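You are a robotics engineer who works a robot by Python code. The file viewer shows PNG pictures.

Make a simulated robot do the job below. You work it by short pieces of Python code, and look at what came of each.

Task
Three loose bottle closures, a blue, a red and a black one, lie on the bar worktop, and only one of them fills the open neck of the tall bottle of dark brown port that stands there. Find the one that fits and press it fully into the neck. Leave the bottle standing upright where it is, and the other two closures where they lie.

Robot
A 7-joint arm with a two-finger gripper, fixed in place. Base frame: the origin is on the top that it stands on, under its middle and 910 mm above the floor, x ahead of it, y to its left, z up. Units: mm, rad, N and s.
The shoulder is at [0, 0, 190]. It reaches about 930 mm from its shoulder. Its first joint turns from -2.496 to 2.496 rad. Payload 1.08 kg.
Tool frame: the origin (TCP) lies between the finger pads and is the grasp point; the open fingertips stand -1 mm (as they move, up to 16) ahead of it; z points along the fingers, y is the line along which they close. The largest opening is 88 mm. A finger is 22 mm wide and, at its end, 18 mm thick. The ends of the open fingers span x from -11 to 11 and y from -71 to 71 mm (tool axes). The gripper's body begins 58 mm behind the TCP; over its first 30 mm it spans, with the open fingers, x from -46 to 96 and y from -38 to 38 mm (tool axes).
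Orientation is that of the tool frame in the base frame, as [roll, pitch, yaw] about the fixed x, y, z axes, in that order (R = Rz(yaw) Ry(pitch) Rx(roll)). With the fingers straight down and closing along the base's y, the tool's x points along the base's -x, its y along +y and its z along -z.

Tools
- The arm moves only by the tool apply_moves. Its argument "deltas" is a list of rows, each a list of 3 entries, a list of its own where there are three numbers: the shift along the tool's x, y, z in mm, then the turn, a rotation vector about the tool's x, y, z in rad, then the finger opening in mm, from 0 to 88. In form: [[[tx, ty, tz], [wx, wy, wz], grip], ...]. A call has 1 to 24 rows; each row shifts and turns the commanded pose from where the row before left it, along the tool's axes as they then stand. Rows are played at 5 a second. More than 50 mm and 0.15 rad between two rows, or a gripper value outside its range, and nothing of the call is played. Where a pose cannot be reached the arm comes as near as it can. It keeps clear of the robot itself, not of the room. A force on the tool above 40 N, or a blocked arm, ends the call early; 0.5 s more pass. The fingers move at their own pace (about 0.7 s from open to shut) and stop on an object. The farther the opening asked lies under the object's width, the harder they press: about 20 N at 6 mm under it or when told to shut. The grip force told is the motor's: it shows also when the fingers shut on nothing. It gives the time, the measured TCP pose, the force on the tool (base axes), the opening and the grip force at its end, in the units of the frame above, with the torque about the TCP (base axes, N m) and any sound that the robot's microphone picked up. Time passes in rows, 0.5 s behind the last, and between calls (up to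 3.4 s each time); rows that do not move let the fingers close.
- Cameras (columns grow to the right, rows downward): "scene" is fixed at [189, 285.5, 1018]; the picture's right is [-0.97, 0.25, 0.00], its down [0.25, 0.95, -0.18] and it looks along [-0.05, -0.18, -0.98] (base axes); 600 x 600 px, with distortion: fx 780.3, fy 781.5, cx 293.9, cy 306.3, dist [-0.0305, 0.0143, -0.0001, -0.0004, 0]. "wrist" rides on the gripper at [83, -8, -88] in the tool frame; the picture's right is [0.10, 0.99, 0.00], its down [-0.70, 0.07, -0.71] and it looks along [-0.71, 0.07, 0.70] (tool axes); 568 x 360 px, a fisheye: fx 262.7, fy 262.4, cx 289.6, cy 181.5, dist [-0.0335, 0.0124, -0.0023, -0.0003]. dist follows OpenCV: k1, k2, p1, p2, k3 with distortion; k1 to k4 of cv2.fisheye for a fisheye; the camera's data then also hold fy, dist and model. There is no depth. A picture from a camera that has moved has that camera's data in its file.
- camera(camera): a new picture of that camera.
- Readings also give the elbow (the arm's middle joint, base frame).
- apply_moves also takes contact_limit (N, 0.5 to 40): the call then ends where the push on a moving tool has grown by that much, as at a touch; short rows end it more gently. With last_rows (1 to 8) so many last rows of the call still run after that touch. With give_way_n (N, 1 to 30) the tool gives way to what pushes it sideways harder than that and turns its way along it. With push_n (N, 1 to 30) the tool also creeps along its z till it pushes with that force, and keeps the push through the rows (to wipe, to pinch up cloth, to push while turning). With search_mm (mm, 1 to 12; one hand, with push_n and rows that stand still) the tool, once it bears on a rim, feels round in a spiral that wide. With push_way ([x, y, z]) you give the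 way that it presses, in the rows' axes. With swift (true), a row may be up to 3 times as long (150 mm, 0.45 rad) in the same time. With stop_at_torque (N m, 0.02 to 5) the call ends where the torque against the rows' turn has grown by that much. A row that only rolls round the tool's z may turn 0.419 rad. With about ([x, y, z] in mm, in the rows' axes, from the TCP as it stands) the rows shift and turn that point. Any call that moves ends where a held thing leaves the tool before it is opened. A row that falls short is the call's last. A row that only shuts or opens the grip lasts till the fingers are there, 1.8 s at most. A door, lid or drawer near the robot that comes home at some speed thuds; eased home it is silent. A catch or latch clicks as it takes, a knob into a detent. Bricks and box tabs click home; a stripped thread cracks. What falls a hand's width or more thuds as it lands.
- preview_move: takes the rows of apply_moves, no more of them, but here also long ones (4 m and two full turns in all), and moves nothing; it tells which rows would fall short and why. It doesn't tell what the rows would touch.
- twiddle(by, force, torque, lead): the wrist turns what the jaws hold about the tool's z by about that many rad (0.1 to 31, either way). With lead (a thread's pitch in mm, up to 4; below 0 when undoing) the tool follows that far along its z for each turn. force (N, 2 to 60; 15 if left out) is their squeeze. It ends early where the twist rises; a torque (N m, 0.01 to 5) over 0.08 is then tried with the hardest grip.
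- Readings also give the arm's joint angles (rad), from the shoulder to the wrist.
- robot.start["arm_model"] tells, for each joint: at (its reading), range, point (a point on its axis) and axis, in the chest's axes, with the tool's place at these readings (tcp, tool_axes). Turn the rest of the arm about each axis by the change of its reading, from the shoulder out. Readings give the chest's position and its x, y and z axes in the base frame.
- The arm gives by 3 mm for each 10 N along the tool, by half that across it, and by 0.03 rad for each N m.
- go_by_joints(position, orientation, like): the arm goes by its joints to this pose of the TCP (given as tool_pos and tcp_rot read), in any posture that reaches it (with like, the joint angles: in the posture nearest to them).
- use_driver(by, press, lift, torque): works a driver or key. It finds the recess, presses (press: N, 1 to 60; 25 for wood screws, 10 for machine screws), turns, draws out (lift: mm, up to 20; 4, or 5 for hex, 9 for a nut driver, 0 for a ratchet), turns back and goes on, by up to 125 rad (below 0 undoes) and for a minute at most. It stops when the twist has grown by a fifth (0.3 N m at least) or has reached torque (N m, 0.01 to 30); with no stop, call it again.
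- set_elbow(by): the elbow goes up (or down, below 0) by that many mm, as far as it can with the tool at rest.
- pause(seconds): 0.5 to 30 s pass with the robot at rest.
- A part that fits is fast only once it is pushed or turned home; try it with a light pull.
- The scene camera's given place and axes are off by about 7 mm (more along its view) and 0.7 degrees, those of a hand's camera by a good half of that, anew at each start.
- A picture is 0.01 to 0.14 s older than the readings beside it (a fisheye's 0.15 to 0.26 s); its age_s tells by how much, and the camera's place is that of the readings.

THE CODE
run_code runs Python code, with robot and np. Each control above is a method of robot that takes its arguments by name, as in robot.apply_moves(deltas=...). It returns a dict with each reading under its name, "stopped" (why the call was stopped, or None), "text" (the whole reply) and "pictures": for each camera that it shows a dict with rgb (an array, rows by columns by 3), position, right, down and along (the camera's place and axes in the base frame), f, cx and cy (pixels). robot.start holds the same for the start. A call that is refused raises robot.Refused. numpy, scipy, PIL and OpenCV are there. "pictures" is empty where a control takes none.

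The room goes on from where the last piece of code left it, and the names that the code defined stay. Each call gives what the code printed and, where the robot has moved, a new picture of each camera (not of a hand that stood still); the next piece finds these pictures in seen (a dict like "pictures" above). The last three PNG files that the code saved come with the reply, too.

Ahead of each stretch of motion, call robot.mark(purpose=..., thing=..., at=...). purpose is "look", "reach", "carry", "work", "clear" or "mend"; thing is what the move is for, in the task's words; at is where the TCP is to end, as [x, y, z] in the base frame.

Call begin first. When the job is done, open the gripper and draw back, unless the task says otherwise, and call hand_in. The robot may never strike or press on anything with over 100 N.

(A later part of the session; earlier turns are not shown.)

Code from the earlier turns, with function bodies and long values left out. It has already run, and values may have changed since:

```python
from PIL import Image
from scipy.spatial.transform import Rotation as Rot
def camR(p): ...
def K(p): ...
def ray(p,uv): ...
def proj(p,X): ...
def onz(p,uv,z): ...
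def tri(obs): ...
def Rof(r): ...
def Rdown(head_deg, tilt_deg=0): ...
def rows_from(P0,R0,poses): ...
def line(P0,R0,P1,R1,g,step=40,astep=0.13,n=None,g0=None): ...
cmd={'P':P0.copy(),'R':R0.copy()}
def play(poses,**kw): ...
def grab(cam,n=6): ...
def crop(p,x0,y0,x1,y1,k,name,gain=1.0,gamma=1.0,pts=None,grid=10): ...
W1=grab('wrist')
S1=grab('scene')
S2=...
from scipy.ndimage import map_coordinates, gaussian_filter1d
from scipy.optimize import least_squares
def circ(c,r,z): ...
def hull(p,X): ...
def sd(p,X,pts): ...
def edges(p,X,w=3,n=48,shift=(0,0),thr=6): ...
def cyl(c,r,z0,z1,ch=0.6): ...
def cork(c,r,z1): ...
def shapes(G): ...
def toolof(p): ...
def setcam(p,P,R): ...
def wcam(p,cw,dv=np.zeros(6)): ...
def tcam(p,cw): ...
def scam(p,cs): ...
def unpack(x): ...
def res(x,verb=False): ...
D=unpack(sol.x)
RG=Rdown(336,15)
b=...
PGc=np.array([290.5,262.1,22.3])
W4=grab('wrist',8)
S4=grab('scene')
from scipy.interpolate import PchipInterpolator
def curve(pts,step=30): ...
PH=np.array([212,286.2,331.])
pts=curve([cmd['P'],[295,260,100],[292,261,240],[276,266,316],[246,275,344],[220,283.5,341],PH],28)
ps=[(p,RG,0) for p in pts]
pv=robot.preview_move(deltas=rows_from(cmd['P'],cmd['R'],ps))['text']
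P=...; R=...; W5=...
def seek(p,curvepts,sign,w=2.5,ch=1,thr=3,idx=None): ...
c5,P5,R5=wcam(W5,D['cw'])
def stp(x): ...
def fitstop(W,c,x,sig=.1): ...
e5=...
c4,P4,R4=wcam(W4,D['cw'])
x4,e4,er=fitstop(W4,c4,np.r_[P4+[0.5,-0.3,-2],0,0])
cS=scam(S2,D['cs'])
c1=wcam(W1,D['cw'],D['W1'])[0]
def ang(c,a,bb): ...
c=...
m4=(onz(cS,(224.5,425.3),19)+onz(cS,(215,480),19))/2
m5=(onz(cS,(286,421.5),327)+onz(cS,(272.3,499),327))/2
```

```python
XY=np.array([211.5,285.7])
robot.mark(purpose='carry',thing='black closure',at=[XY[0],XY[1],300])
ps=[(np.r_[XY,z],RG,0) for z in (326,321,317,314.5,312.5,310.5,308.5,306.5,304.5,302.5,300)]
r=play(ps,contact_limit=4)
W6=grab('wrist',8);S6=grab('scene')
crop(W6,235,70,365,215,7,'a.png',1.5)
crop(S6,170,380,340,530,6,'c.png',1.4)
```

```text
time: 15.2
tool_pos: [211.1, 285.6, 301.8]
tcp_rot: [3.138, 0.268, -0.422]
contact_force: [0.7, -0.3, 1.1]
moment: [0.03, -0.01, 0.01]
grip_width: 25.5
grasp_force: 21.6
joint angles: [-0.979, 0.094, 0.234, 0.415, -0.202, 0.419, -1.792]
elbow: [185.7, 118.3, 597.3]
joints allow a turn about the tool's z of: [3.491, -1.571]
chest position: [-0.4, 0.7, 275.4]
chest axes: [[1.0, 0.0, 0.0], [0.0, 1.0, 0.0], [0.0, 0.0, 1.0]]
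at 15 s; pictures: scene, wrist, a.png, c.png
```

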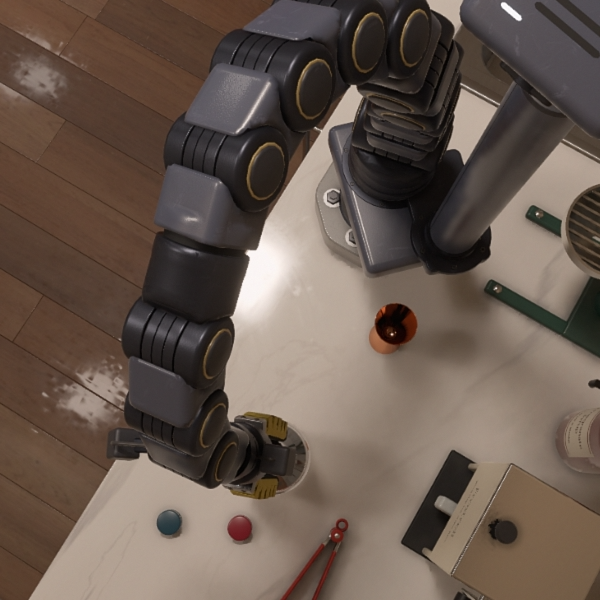

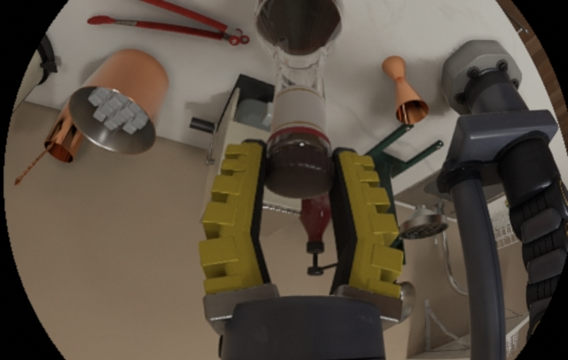

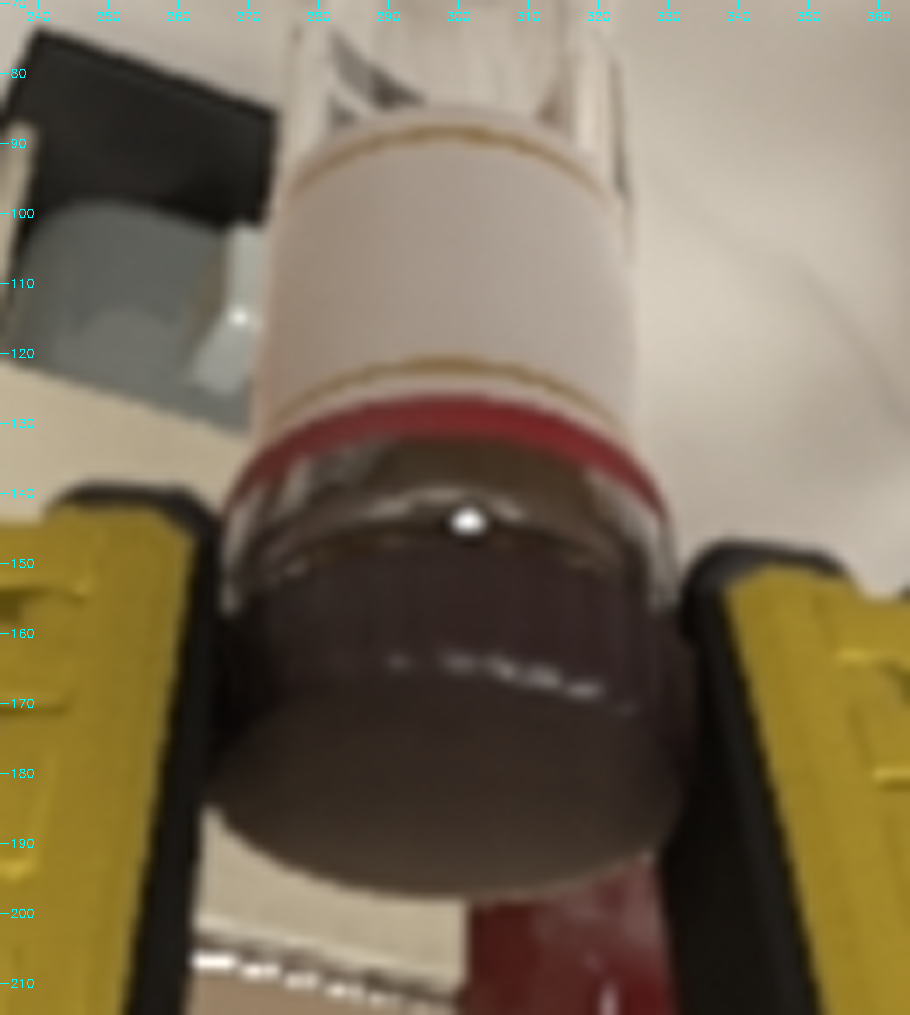

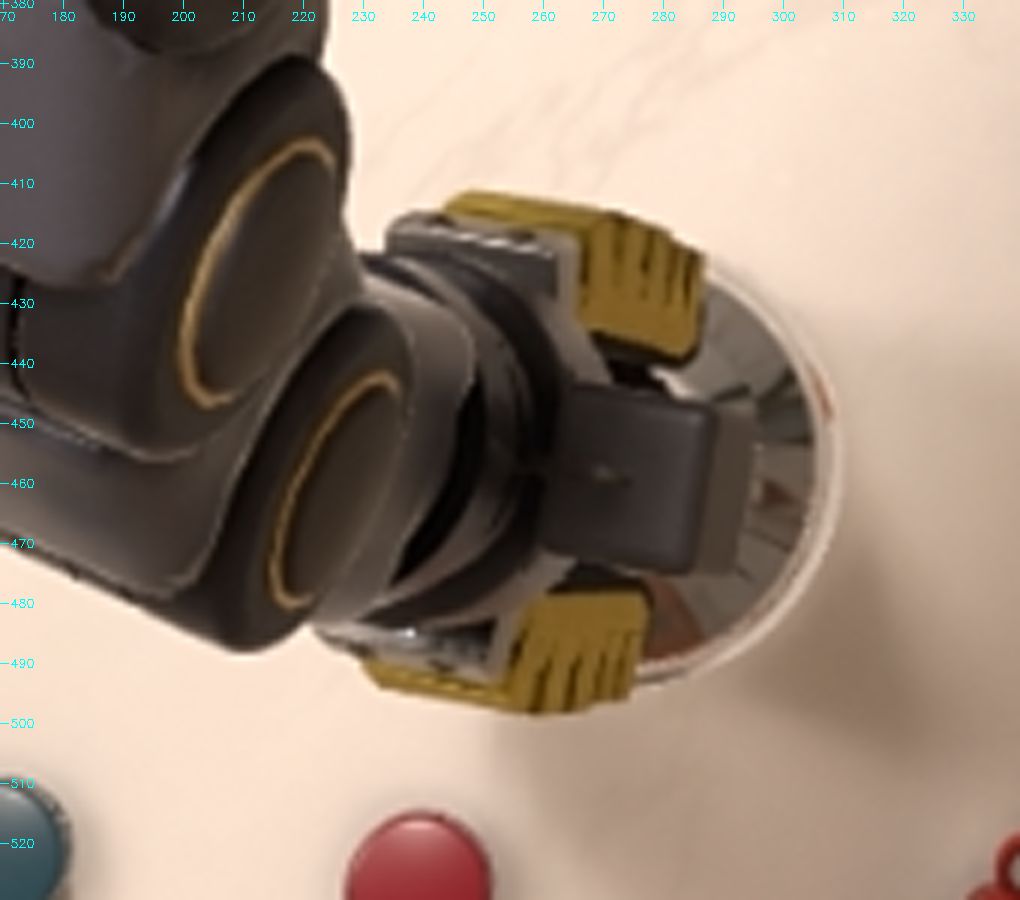

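```python
robot.mark(purpose='work',thing='black closure',at=[XY[0],XY[1],296])
ps=[(np.r_[XY,z],RG,0) for z in np.arange(298.8,287.5,-1.2)]
ps+=[ps[-1]]*3
r=play(ps,contact_limit=24);print(r['stopped'])
W7=grab('wrist',8);S7=grab('scene')
Image.fromarray(np.hstack([crop(W,245,70,355,215,6,None,1.9,.85) for W in (W6,W7)])).save('a.png')
crop(S7,170,380,340,530,6,'c.png',1.4)
print(toolof(W6)[0],toolof(W7)[0])
```

```text
time: 17.9
tool_pos: [211.5, 285.2, 294.1]
tcp_rot: [3.141, 0.267, -0.421]
contact_force: [-2.4, 1.1, 13.4]
mean force: [-2.44, 1.27, 13.2]
moment: [-0.05, 0.04, 0.01]
grip_width: 27.3
grasp_force: 22.0
joint angles: [-0.972, 0.098, 0.234, 0.422, -0.206, 0.407, -1.794]
elbow: [184.8, 117.5, 594.5]
joints allow a turn about the tool's z of: [3.491, -1.571]
chest position: [-0.4, 0.7, 275.4]
chest axes: [[1.0, 0.0, 0.0001], [0.0, 1.0, 0.0001], [-0.0001, -0.0001, 1.0]]
heard: snap
None
[212.595 284.995 302.567] [210.895 285.971 295.673]
at 18 s; pictures: scene, wrist, a.png, c.png
```

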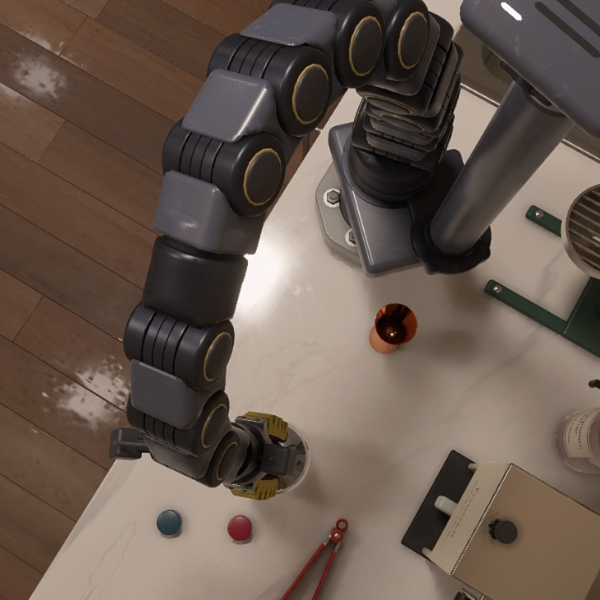

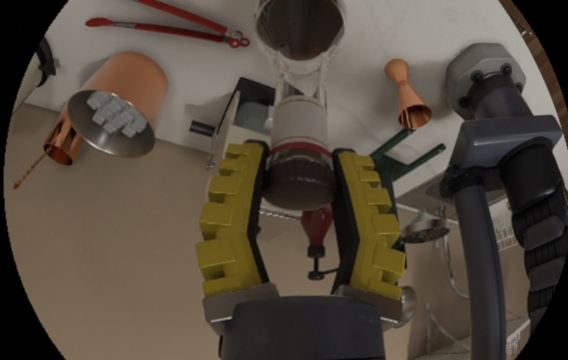

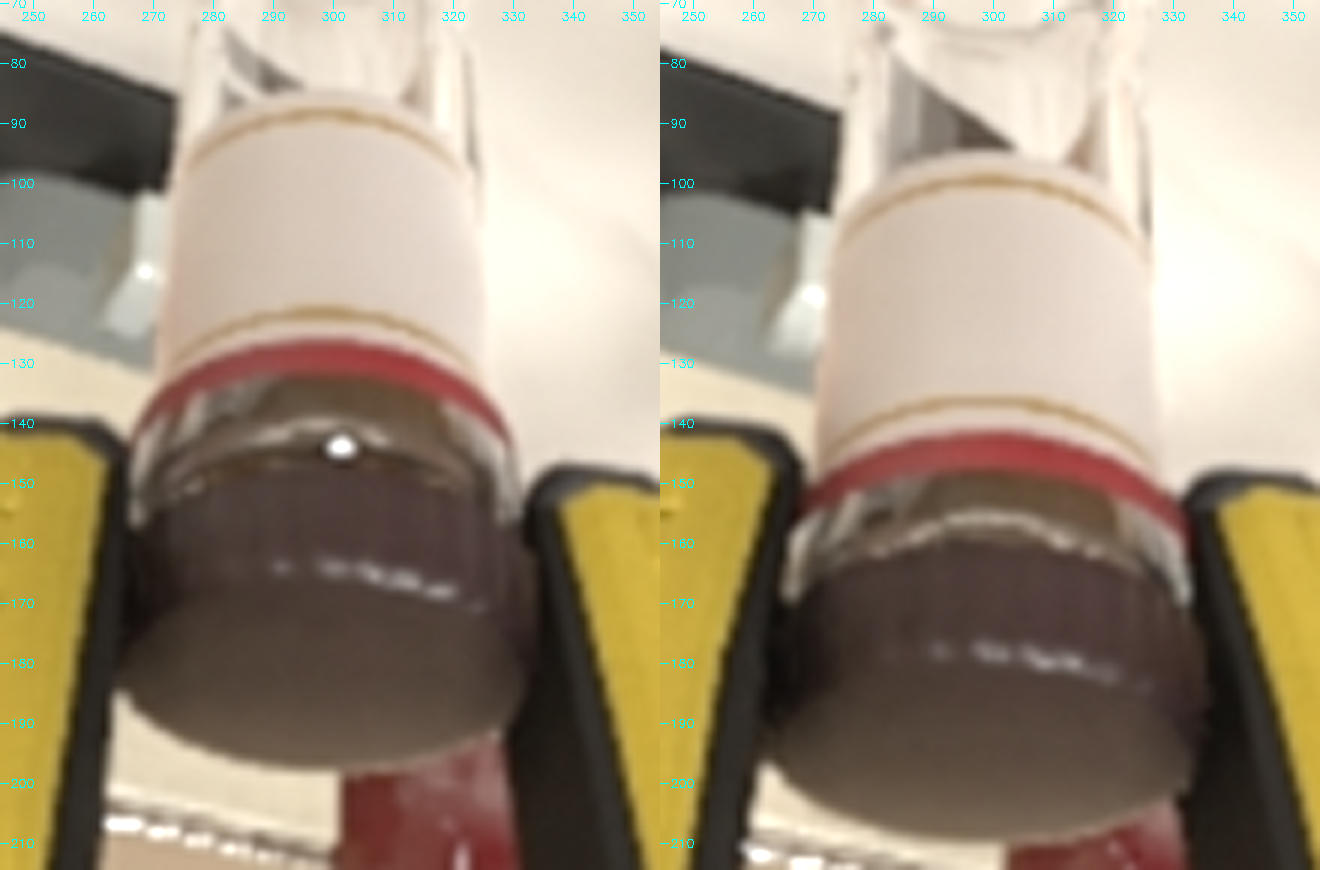

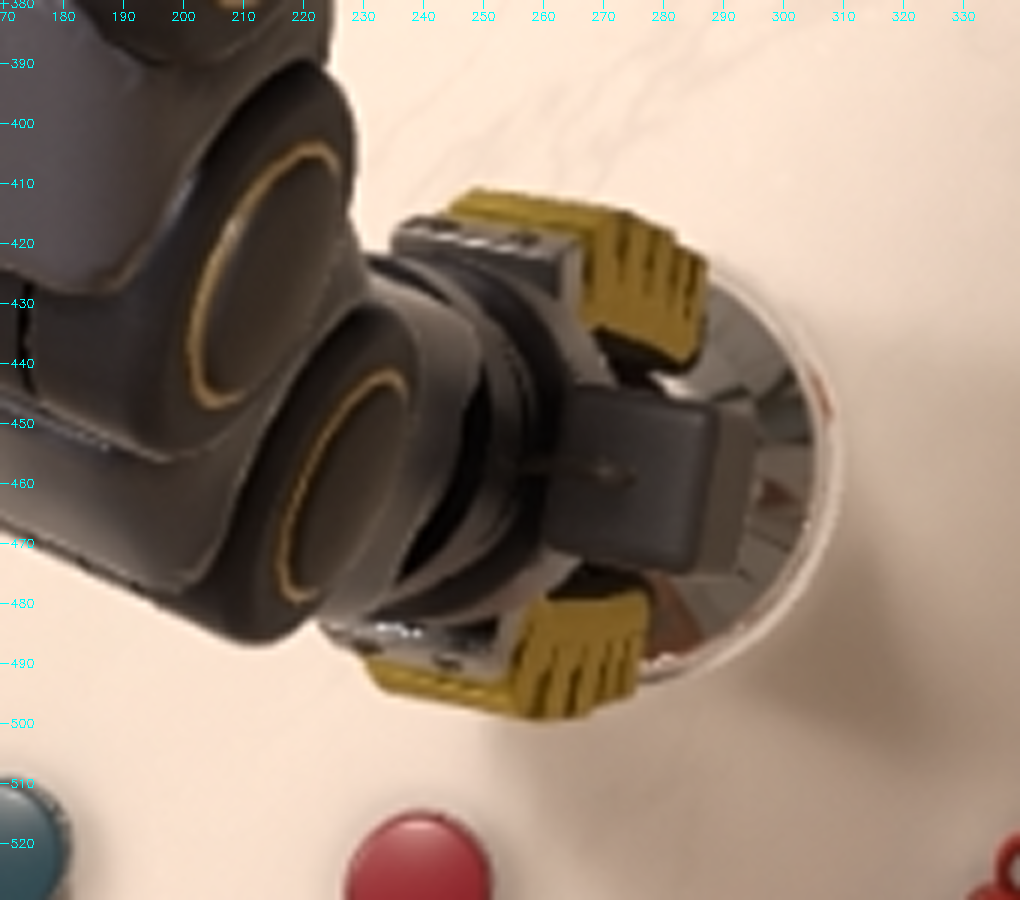

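```python
def zat(c,uv,rad,ax=(211.3,285.5)):
    d=ray(c,uv);o=c['position'];o2=o[:2]-ax;A=d[:2]@d[:2];B=2*o2@d[:2];C=o2@o2-rad**2
    t=(-B-np.sqrt(B*B-4*A*C))/(2*A);return (o+t*d)[2]
c6=wcam(W6,D['cw'])[0];c7=wcam(W7,D['cw'])[0]
for nm,W,y0,y1 in (('5',W5,80,104),('6',W6,118,152),('7',W7,133,164)):
    print(nm,[(y,int(W['avg'][y,296:300,1].mean())) for y in range(y0,y1)])
print('W5 gold',zat(c5,(300,83.2),14),'ring',zat(c5,(300,86),15.5),zat(c5,(300,89.4),15.5),'bore near edge',zat(c5,(300,100.3),11.3))
print('W6 gold',zat(c6,(299,121.5),14),'ring',zat(c6,(299,126),15.5),zat(c6,(299,131.8),15.5),'head',zat(c6,(299,147.2),16.3))
print('W7 gold',zat(c7,(299,136.2),14),'ring',zat(c7,(299,141.2),15.5),zat(c7,(299,147.3),15.5),'head',zat(c7,(299,159.2),16.3))
n=[211.3,285.5]
Image.fromarray(np.hstack([crop(W5,265,80,335,140,9,None,1.4,pts=proj(c5,np.r_[circ(n,11.3,z),circ(n,15.5,z-1)])) for z in (289.5,291)])).save('a.png')
```

```text
5 [(80, 103), (81, 103), (82, 100), (83, 90), (84, 85), (85, 92), (86, 74), (87, 47), (88, 38), (89, 50), (90, 75), (91, 82), (92, 59), (93, 45), (94, 53), (95, 60), (96, 60), (97, 61), (98, 62), (99, 54), (100, 47), (101, 52), (102, 55), (103, 54)]
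6 [(118, 99), (119, 98), (120, 93), (121, 76), (122, 72), (123, 84), (124, 95), (125, 88), (126, 61), (127, 38), (128, 29), (129, 29), (130, 30), (131, 30), (132, 29), (133, 29), (134, 30), (135, 32), (136, 33), (137, 35), (138, 40), (139, 54), (140, 73), (141, 64), (142, 44), (143, 39), (144, 35), (145, 26), (146, 23), (147, 26), (148, 26), (149, 25), (150, 26), (151, 27)]
7 [(133, 103), (134, 103), (135, 99), (136, 83), (137, 84), (138, 98), (139, 102), (140, 97), (141, 75), (142, 46), (143, 32), (144, 30), (145, 31), (146, 33), (147, 33), (148, 29), (149, 29), (150, 32), (151, 34), (152, 34), (153, 36), (154, 45), (155, 62), (156, 73), (157, 57), (158, 43), (159, 39), (160, 27), (161, 23), (162, 24), (163, 24)]
W5 gold 278.99327953414434 ring 283.2742688089645 286.13618486278824 bore near edge 290.192660013122
W6 gold 277.76512278308167 ring 281.97198451023985 285.4927176405353 head 294.8263681461175
W7 gold 281.5080148938004 ring 285.5093600130571 288.7886566708264 head 295.40868955470273
at 18 s; pictures: a.png
```

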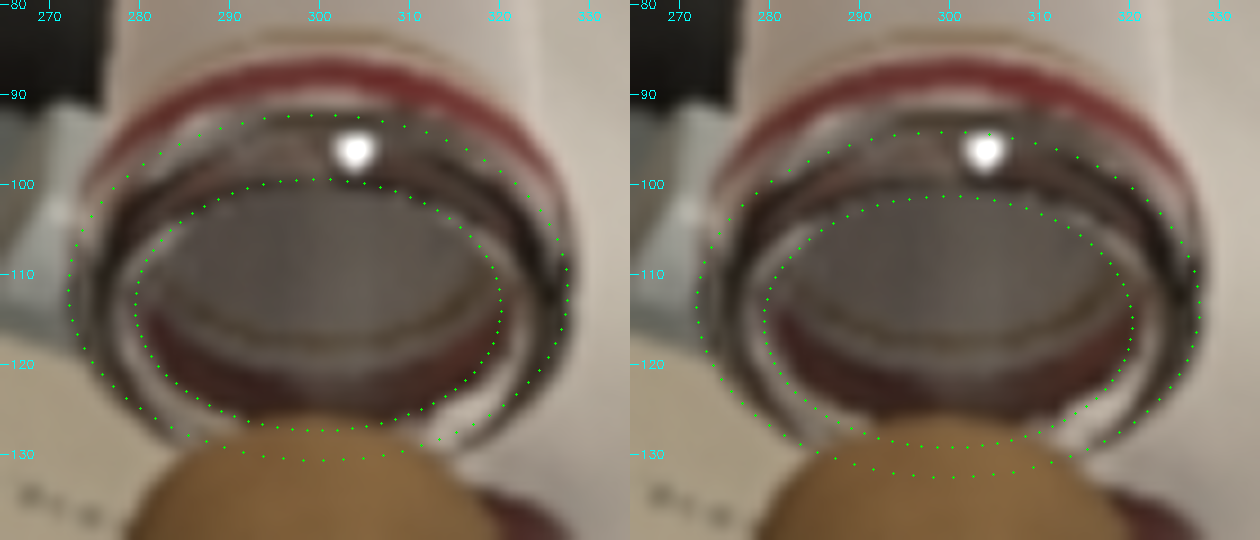

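```python
def zfar(c,uv,rad,ax=(211.3,285.5)):
    d=ray(c,uv);o=c['position'];o2=o[:2]-ax;A=d[:2]@d[:2];B=2*o2@d[:2];C=o2@o2-rad**2
    t=(-B+np.sqrt(B*B-4*A*C))/(2*A);return (o+t*d)[2]
print([(y,int(W1['avg'][y,335:338,1].mean())) for y in range(237,268)])
rb1=zat(c1,(336.5,241.5),15.5);rb5=zat(c5,(300,86),15.5)
for rad in (12.5,13,14,15,15.5):
    print(rad,'W1',zfar(c1,(336,263.7),rad)-rb1,'W5',[round(zfar(c5,uv,rad)-rb5,2) for uv in ((284,129.3),(316,129.8),(279,125.3),(321.5,125.7))])
print(rb1,rb5)
crop(W7,258,128,342,190,14,'a.png',2.3,.8)
crop(W6,258,114,342,176,14,'b.png',2.3,.8)
```

```text
[(237, 96), (238, 92), (239, 89), (240, 92), (241, 86), (242, 58), (243, 31), (244, 28), (245, 40), (246, 51), (247, 58), (248, 75), (249, 94), (250, 94), (251, 64), (252, 53), (253, 55), (254, 57), (255, 60), (256, 58), (257, 50), (258, 41), (259, 51), (260, 85), (261, 117), (262, 116), (263, 101), (264, 107), (265, 118), (266, 120), (267, 120)]
12.5 W1 9.950520518484893 W5 [np.float64(10.1), np.float64(10.49), np.float64(10.65), np.float64(11.65)]
13 W1 9.707267763704067 W5 [np.float64(9.53), np.float64(9.91), np.float64(9.74), np.float64(10.6)]
14 W1 9.220948577808485 W5 [np.float64(8.43), np.float64(8.8), np.float64(8.16), np.float64(8.88)]
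15 W1 8.734836181881576 W5 [np.float64(7.37), np.float64(7.74), np.float64(6.77), np.float64(7.41)]
15.5 W1 8.491844957270473 W5 [np.float64(6.86), np.float64(7.22), np.float64(6.12), np.float64(6.73)]
283.43116857454584 283.2742688089645
at 18 s; pictures: a.png, b.png
```

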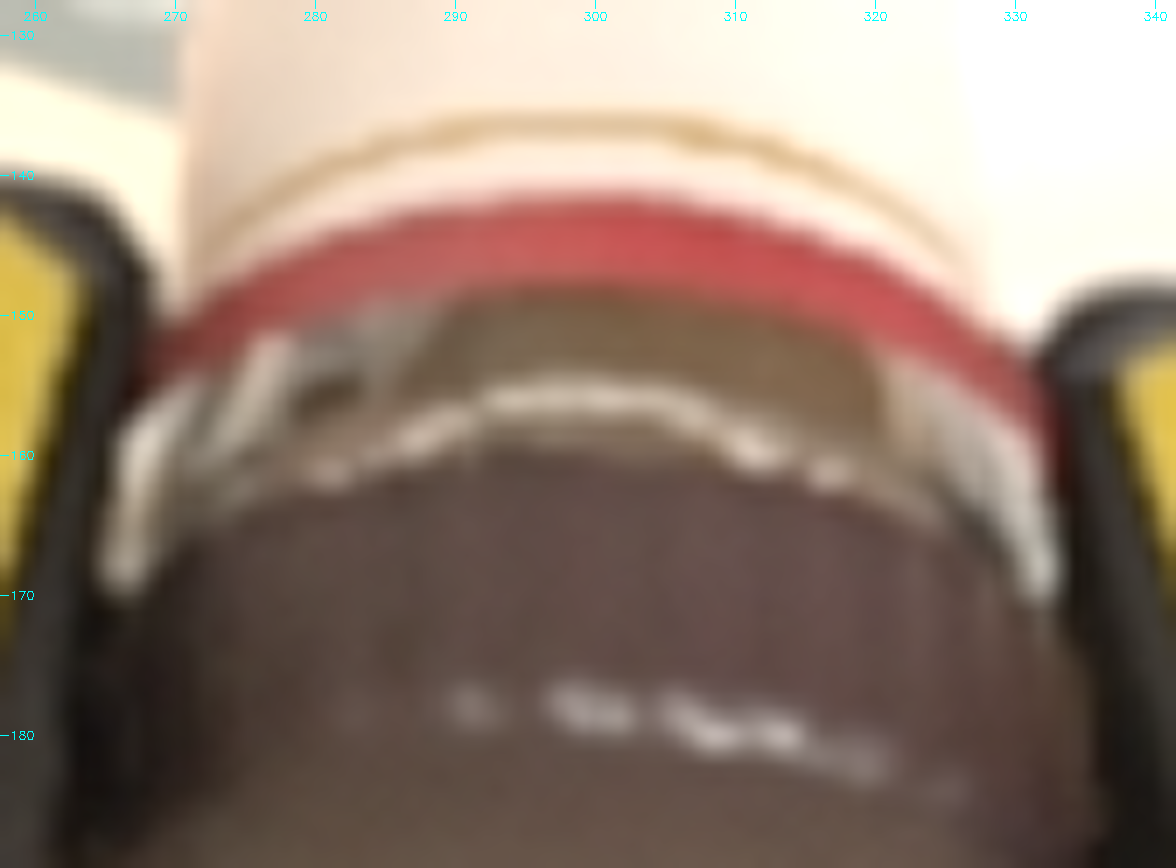

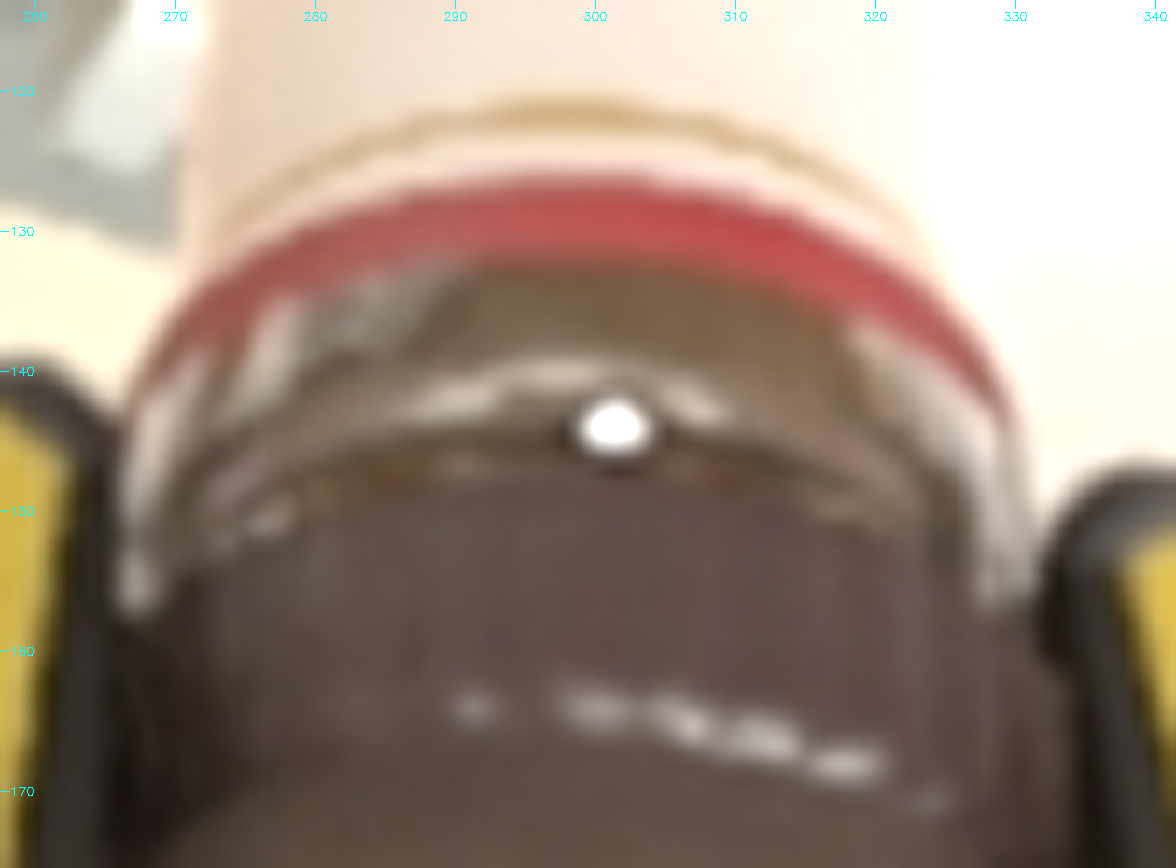

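```python
robot.mark(purpose='work',thing='black closure',at=[XY[0],XY[1],295])
ps=[(np.r_[XY,z],RG,0) for z in (290,291.8,293.2,293.2,293.2,293.2)]
r=play(ps);print(r['stopped'])
W8=grab('wrist',8);S8=grab('scene')
Image.fromarray(np.hstack([crop(W,245,70,355,215,6,None,1.9,.85) for W in (W7,W8)])).save('a.png')
```

```text
time: 19.2
tool_pos: [211.4, 285.3, 294.5]
tcp_rot: [3.14, 0.264, -0.423]
contact_force: [-0.6, 0.0, -0.4]
mean force: [-0.16, 0.18, 0.96]
moment: [0.05, 0.0, -0.07]
grip_width: 25.5
grasp_force: 21.9
joint angles: [-0.976, 0.098, 0.234, 0.421, -0.206, 0.408, -1.792]
elbow: [184.8, 117.5, 594.5]
joints allow a turn about the tool's z of: [3.491, -1.571]
chest position: [-0.4, 0.7, 275.4]
chest axes: [[1.0, 0.0, 0.0], [0.0, 1.0, 0.0], [0.0, 0.0, 1.0]]
None
at 19 s; pictures: scene, wrist, a.png
```

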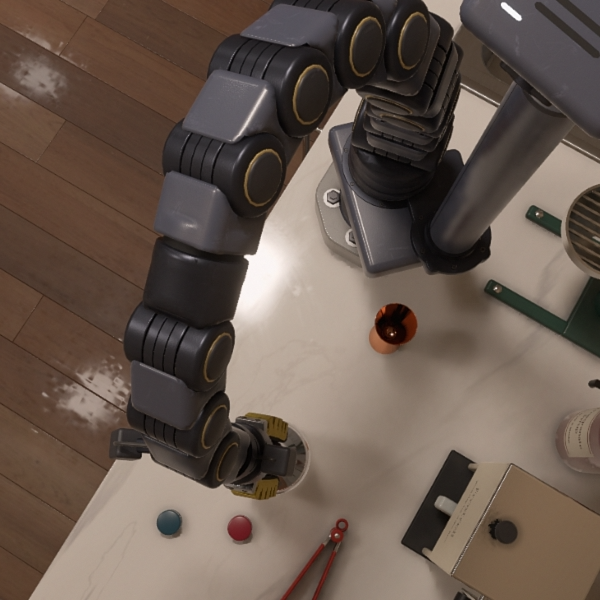

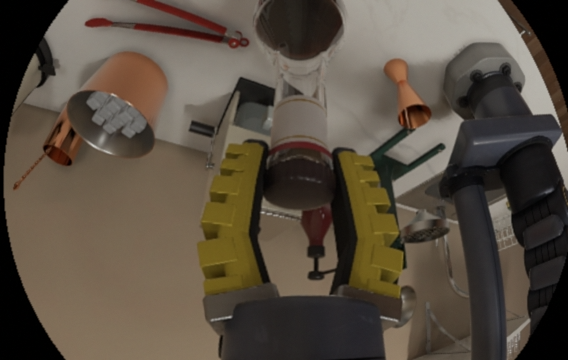

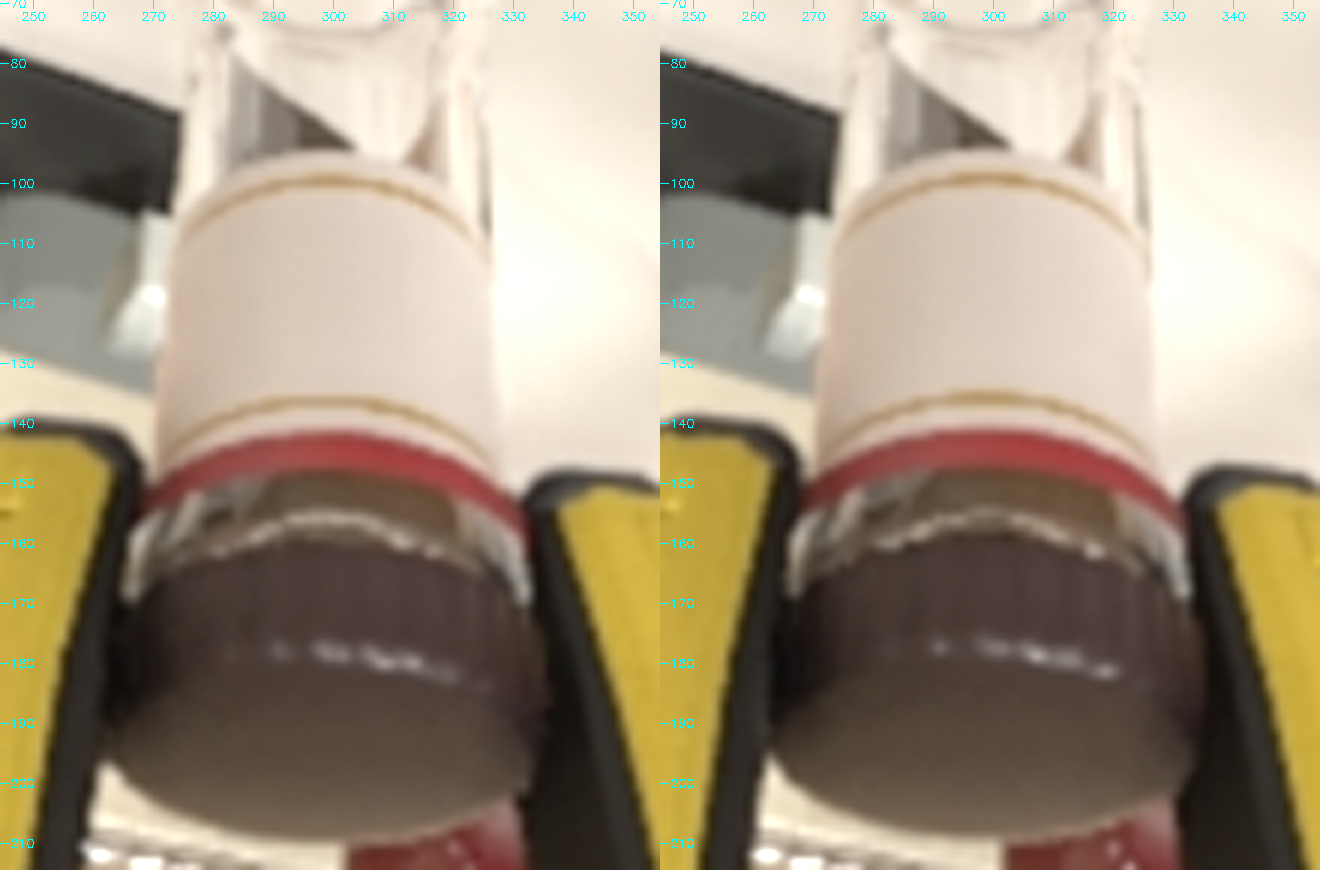

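```python
ps=[(np.r_[XY,z],RG,0) for z in (294.3,295.2,295.2,295.2,295.2)]
r=play(ps);print(r['stopped'])
W9=grab('wrist',8);S9=grab('scene')
Image.fromarray(np.hstack([crop(W,245,70,355,215,6,None,1.9,.85) for W in (W8,W9)])).save('a.png')
```

```text
time: 20.3
tool_pos: [210.5, 284.1, 293.5]
tcp_rot: [-3.141, 0.266, -0.418]
contact_force: [-0.7, 1.1, -5.6]
mean force: [-0.38, 0.66, -5.73]
moment: [0.16, 0.0, -0.01]
grip_width: 25.5
grasp_force: 21.8
joint angles: [-0.972, 0.096, 0.236, 0.422, -0.209, 0.407, -1.796]
elbow: [183.6, 117.7, 595.7]
joints allow a turn about the tool's z of: [3.491, -1.571]
chest position: [-0.4, 0.7, 275.4]
chest axes: [[1.0, 0.0, 0.0], [0.0, 1.0, -0.0001], [0.0, 0.0001, 1.0]]
None
at 20 s; pictures: scene, wrist, a.png
```

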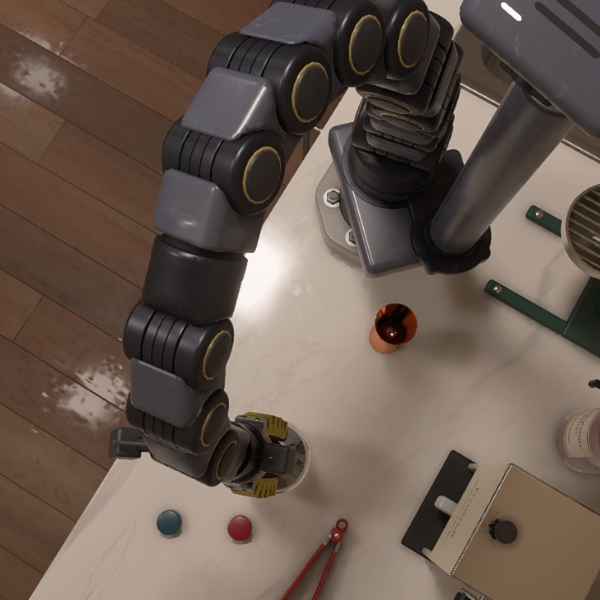

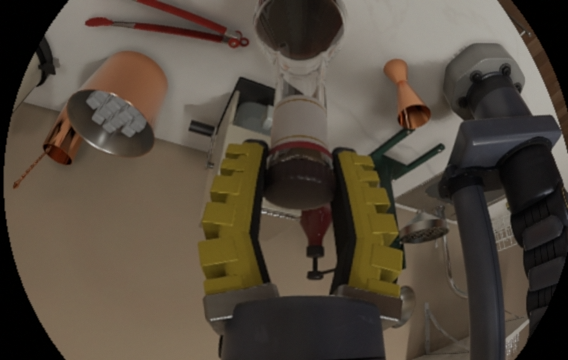

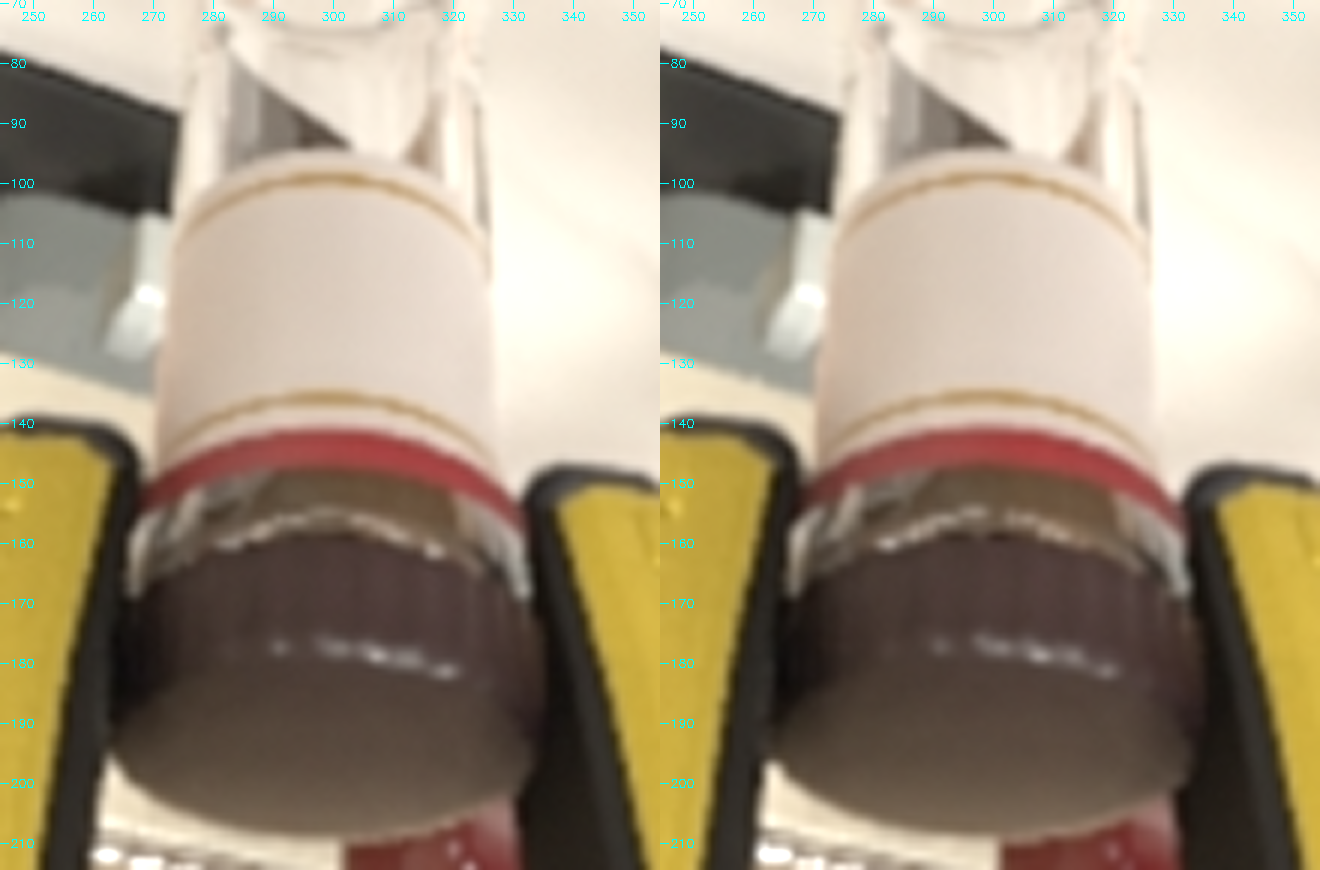

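```python
Pr=np.r_[XY,293.5];PE=np.array([305,244,345.])
ps=[(Pr,RG,0),(Pr,RG,75),(Pr,RG,75)]+[(p,RG,75) for p in curve([Pr,Pr+[18,-8,24],PE],22)]
pv=robot.preview_move(deltas=rows_from(cmd['P'],cmd['R'],ps))['text'];print(pv)
if pv.startswith('every'):
    robot.mark(purpose='clear',thing='black closure',at=PE.tolist())
    r=play(ps)
    W10=grab('wrist',10);S10=grab('scene')
    c10=wcam(W10,D['cw'])[0];u=proj(c10,[211.3,285.5,290]).astype(int);print(u)
    crop(W10,u[0]-40,u[1]-45,u[0]+40,u[1]+35,12,'a.png',1.7,.85)
    Image.fromarray(np.hstack([crop(S,140,400,330,560,4,None,1.3) for S in (S1,S10)])).save('b.png')
```

```text
every row is in reach
time: 22.9
tool_pos: [306.2, 245.1, 345.5]
tcp_rot: [3.14, 0.262, -0.42]
contact_force: [-0.6, 0.1, 0.2]
moment: [-0.01, 0.03, 0.0]
grip_width: 75.7
grasp_force: 2.0
joint angles: [-0.925, 0.133, 0.288, 0.29, -0.291, 0.545, -2.014]
elbow: [221.2, 99.2, 601.8]
joints allow a turn about the tool's z of: [5.236, -1.047]
chest position: [-0.4, 0.7, 275.4]
chest axes: [[1.0, 0.0, 0.0], [0.0, 1.0, 0.0], [0.0, 0.0, 1.0]]
[285 183]
at 23 s; pictures: scene, wrist, a.png, b.png
```

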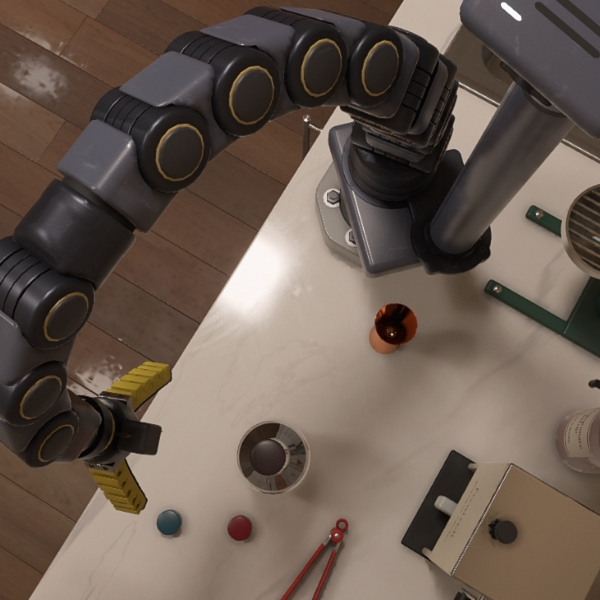

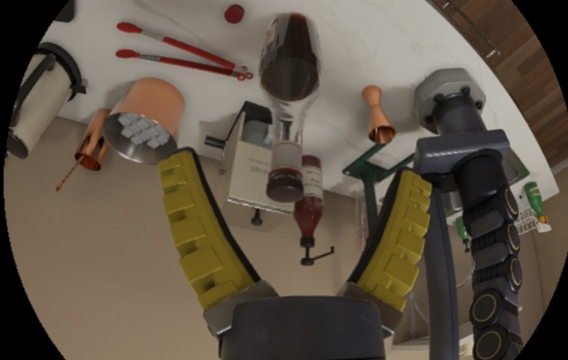

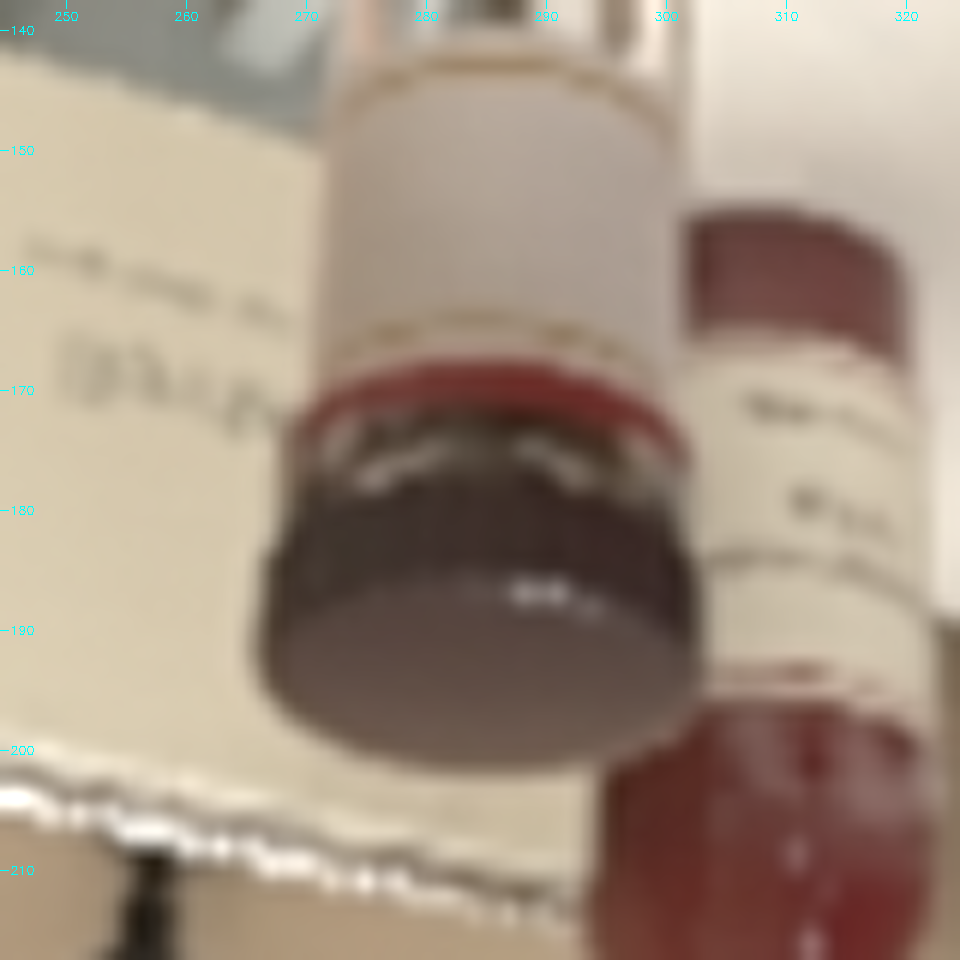

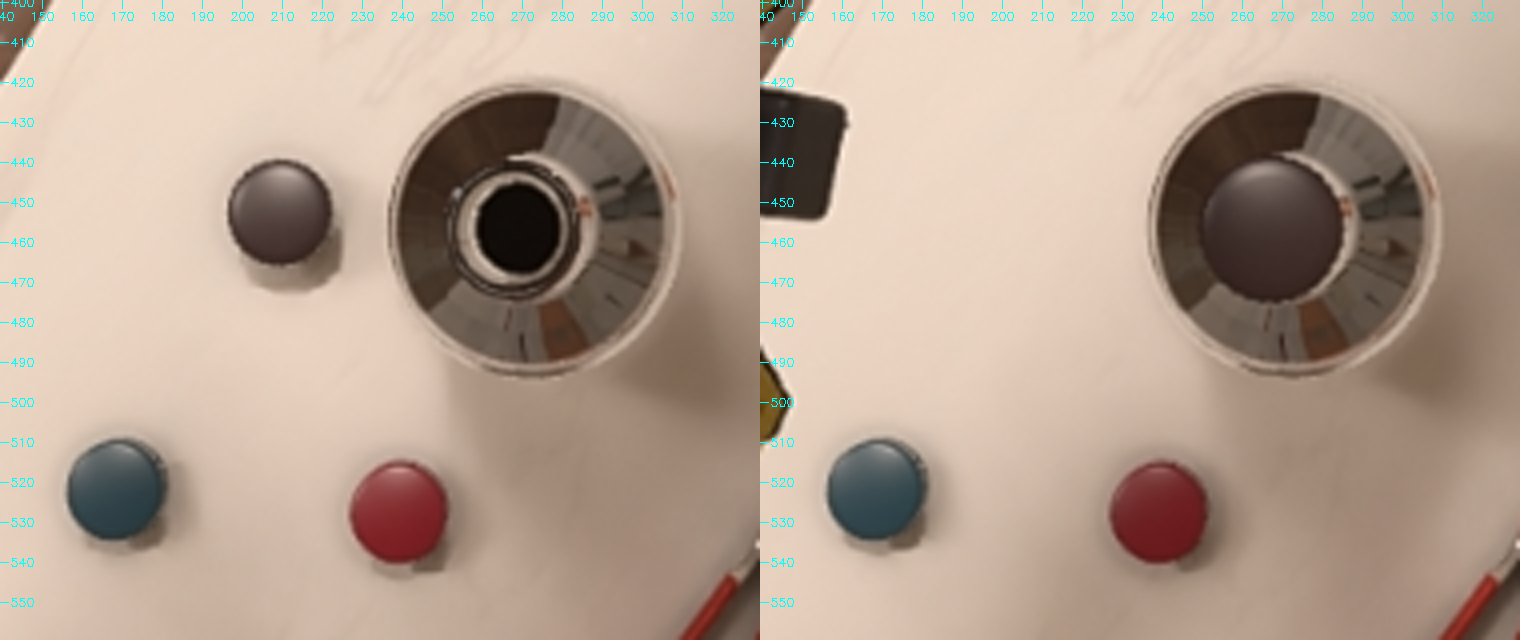

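Request:
hand_in()

```text
Handed in.
```

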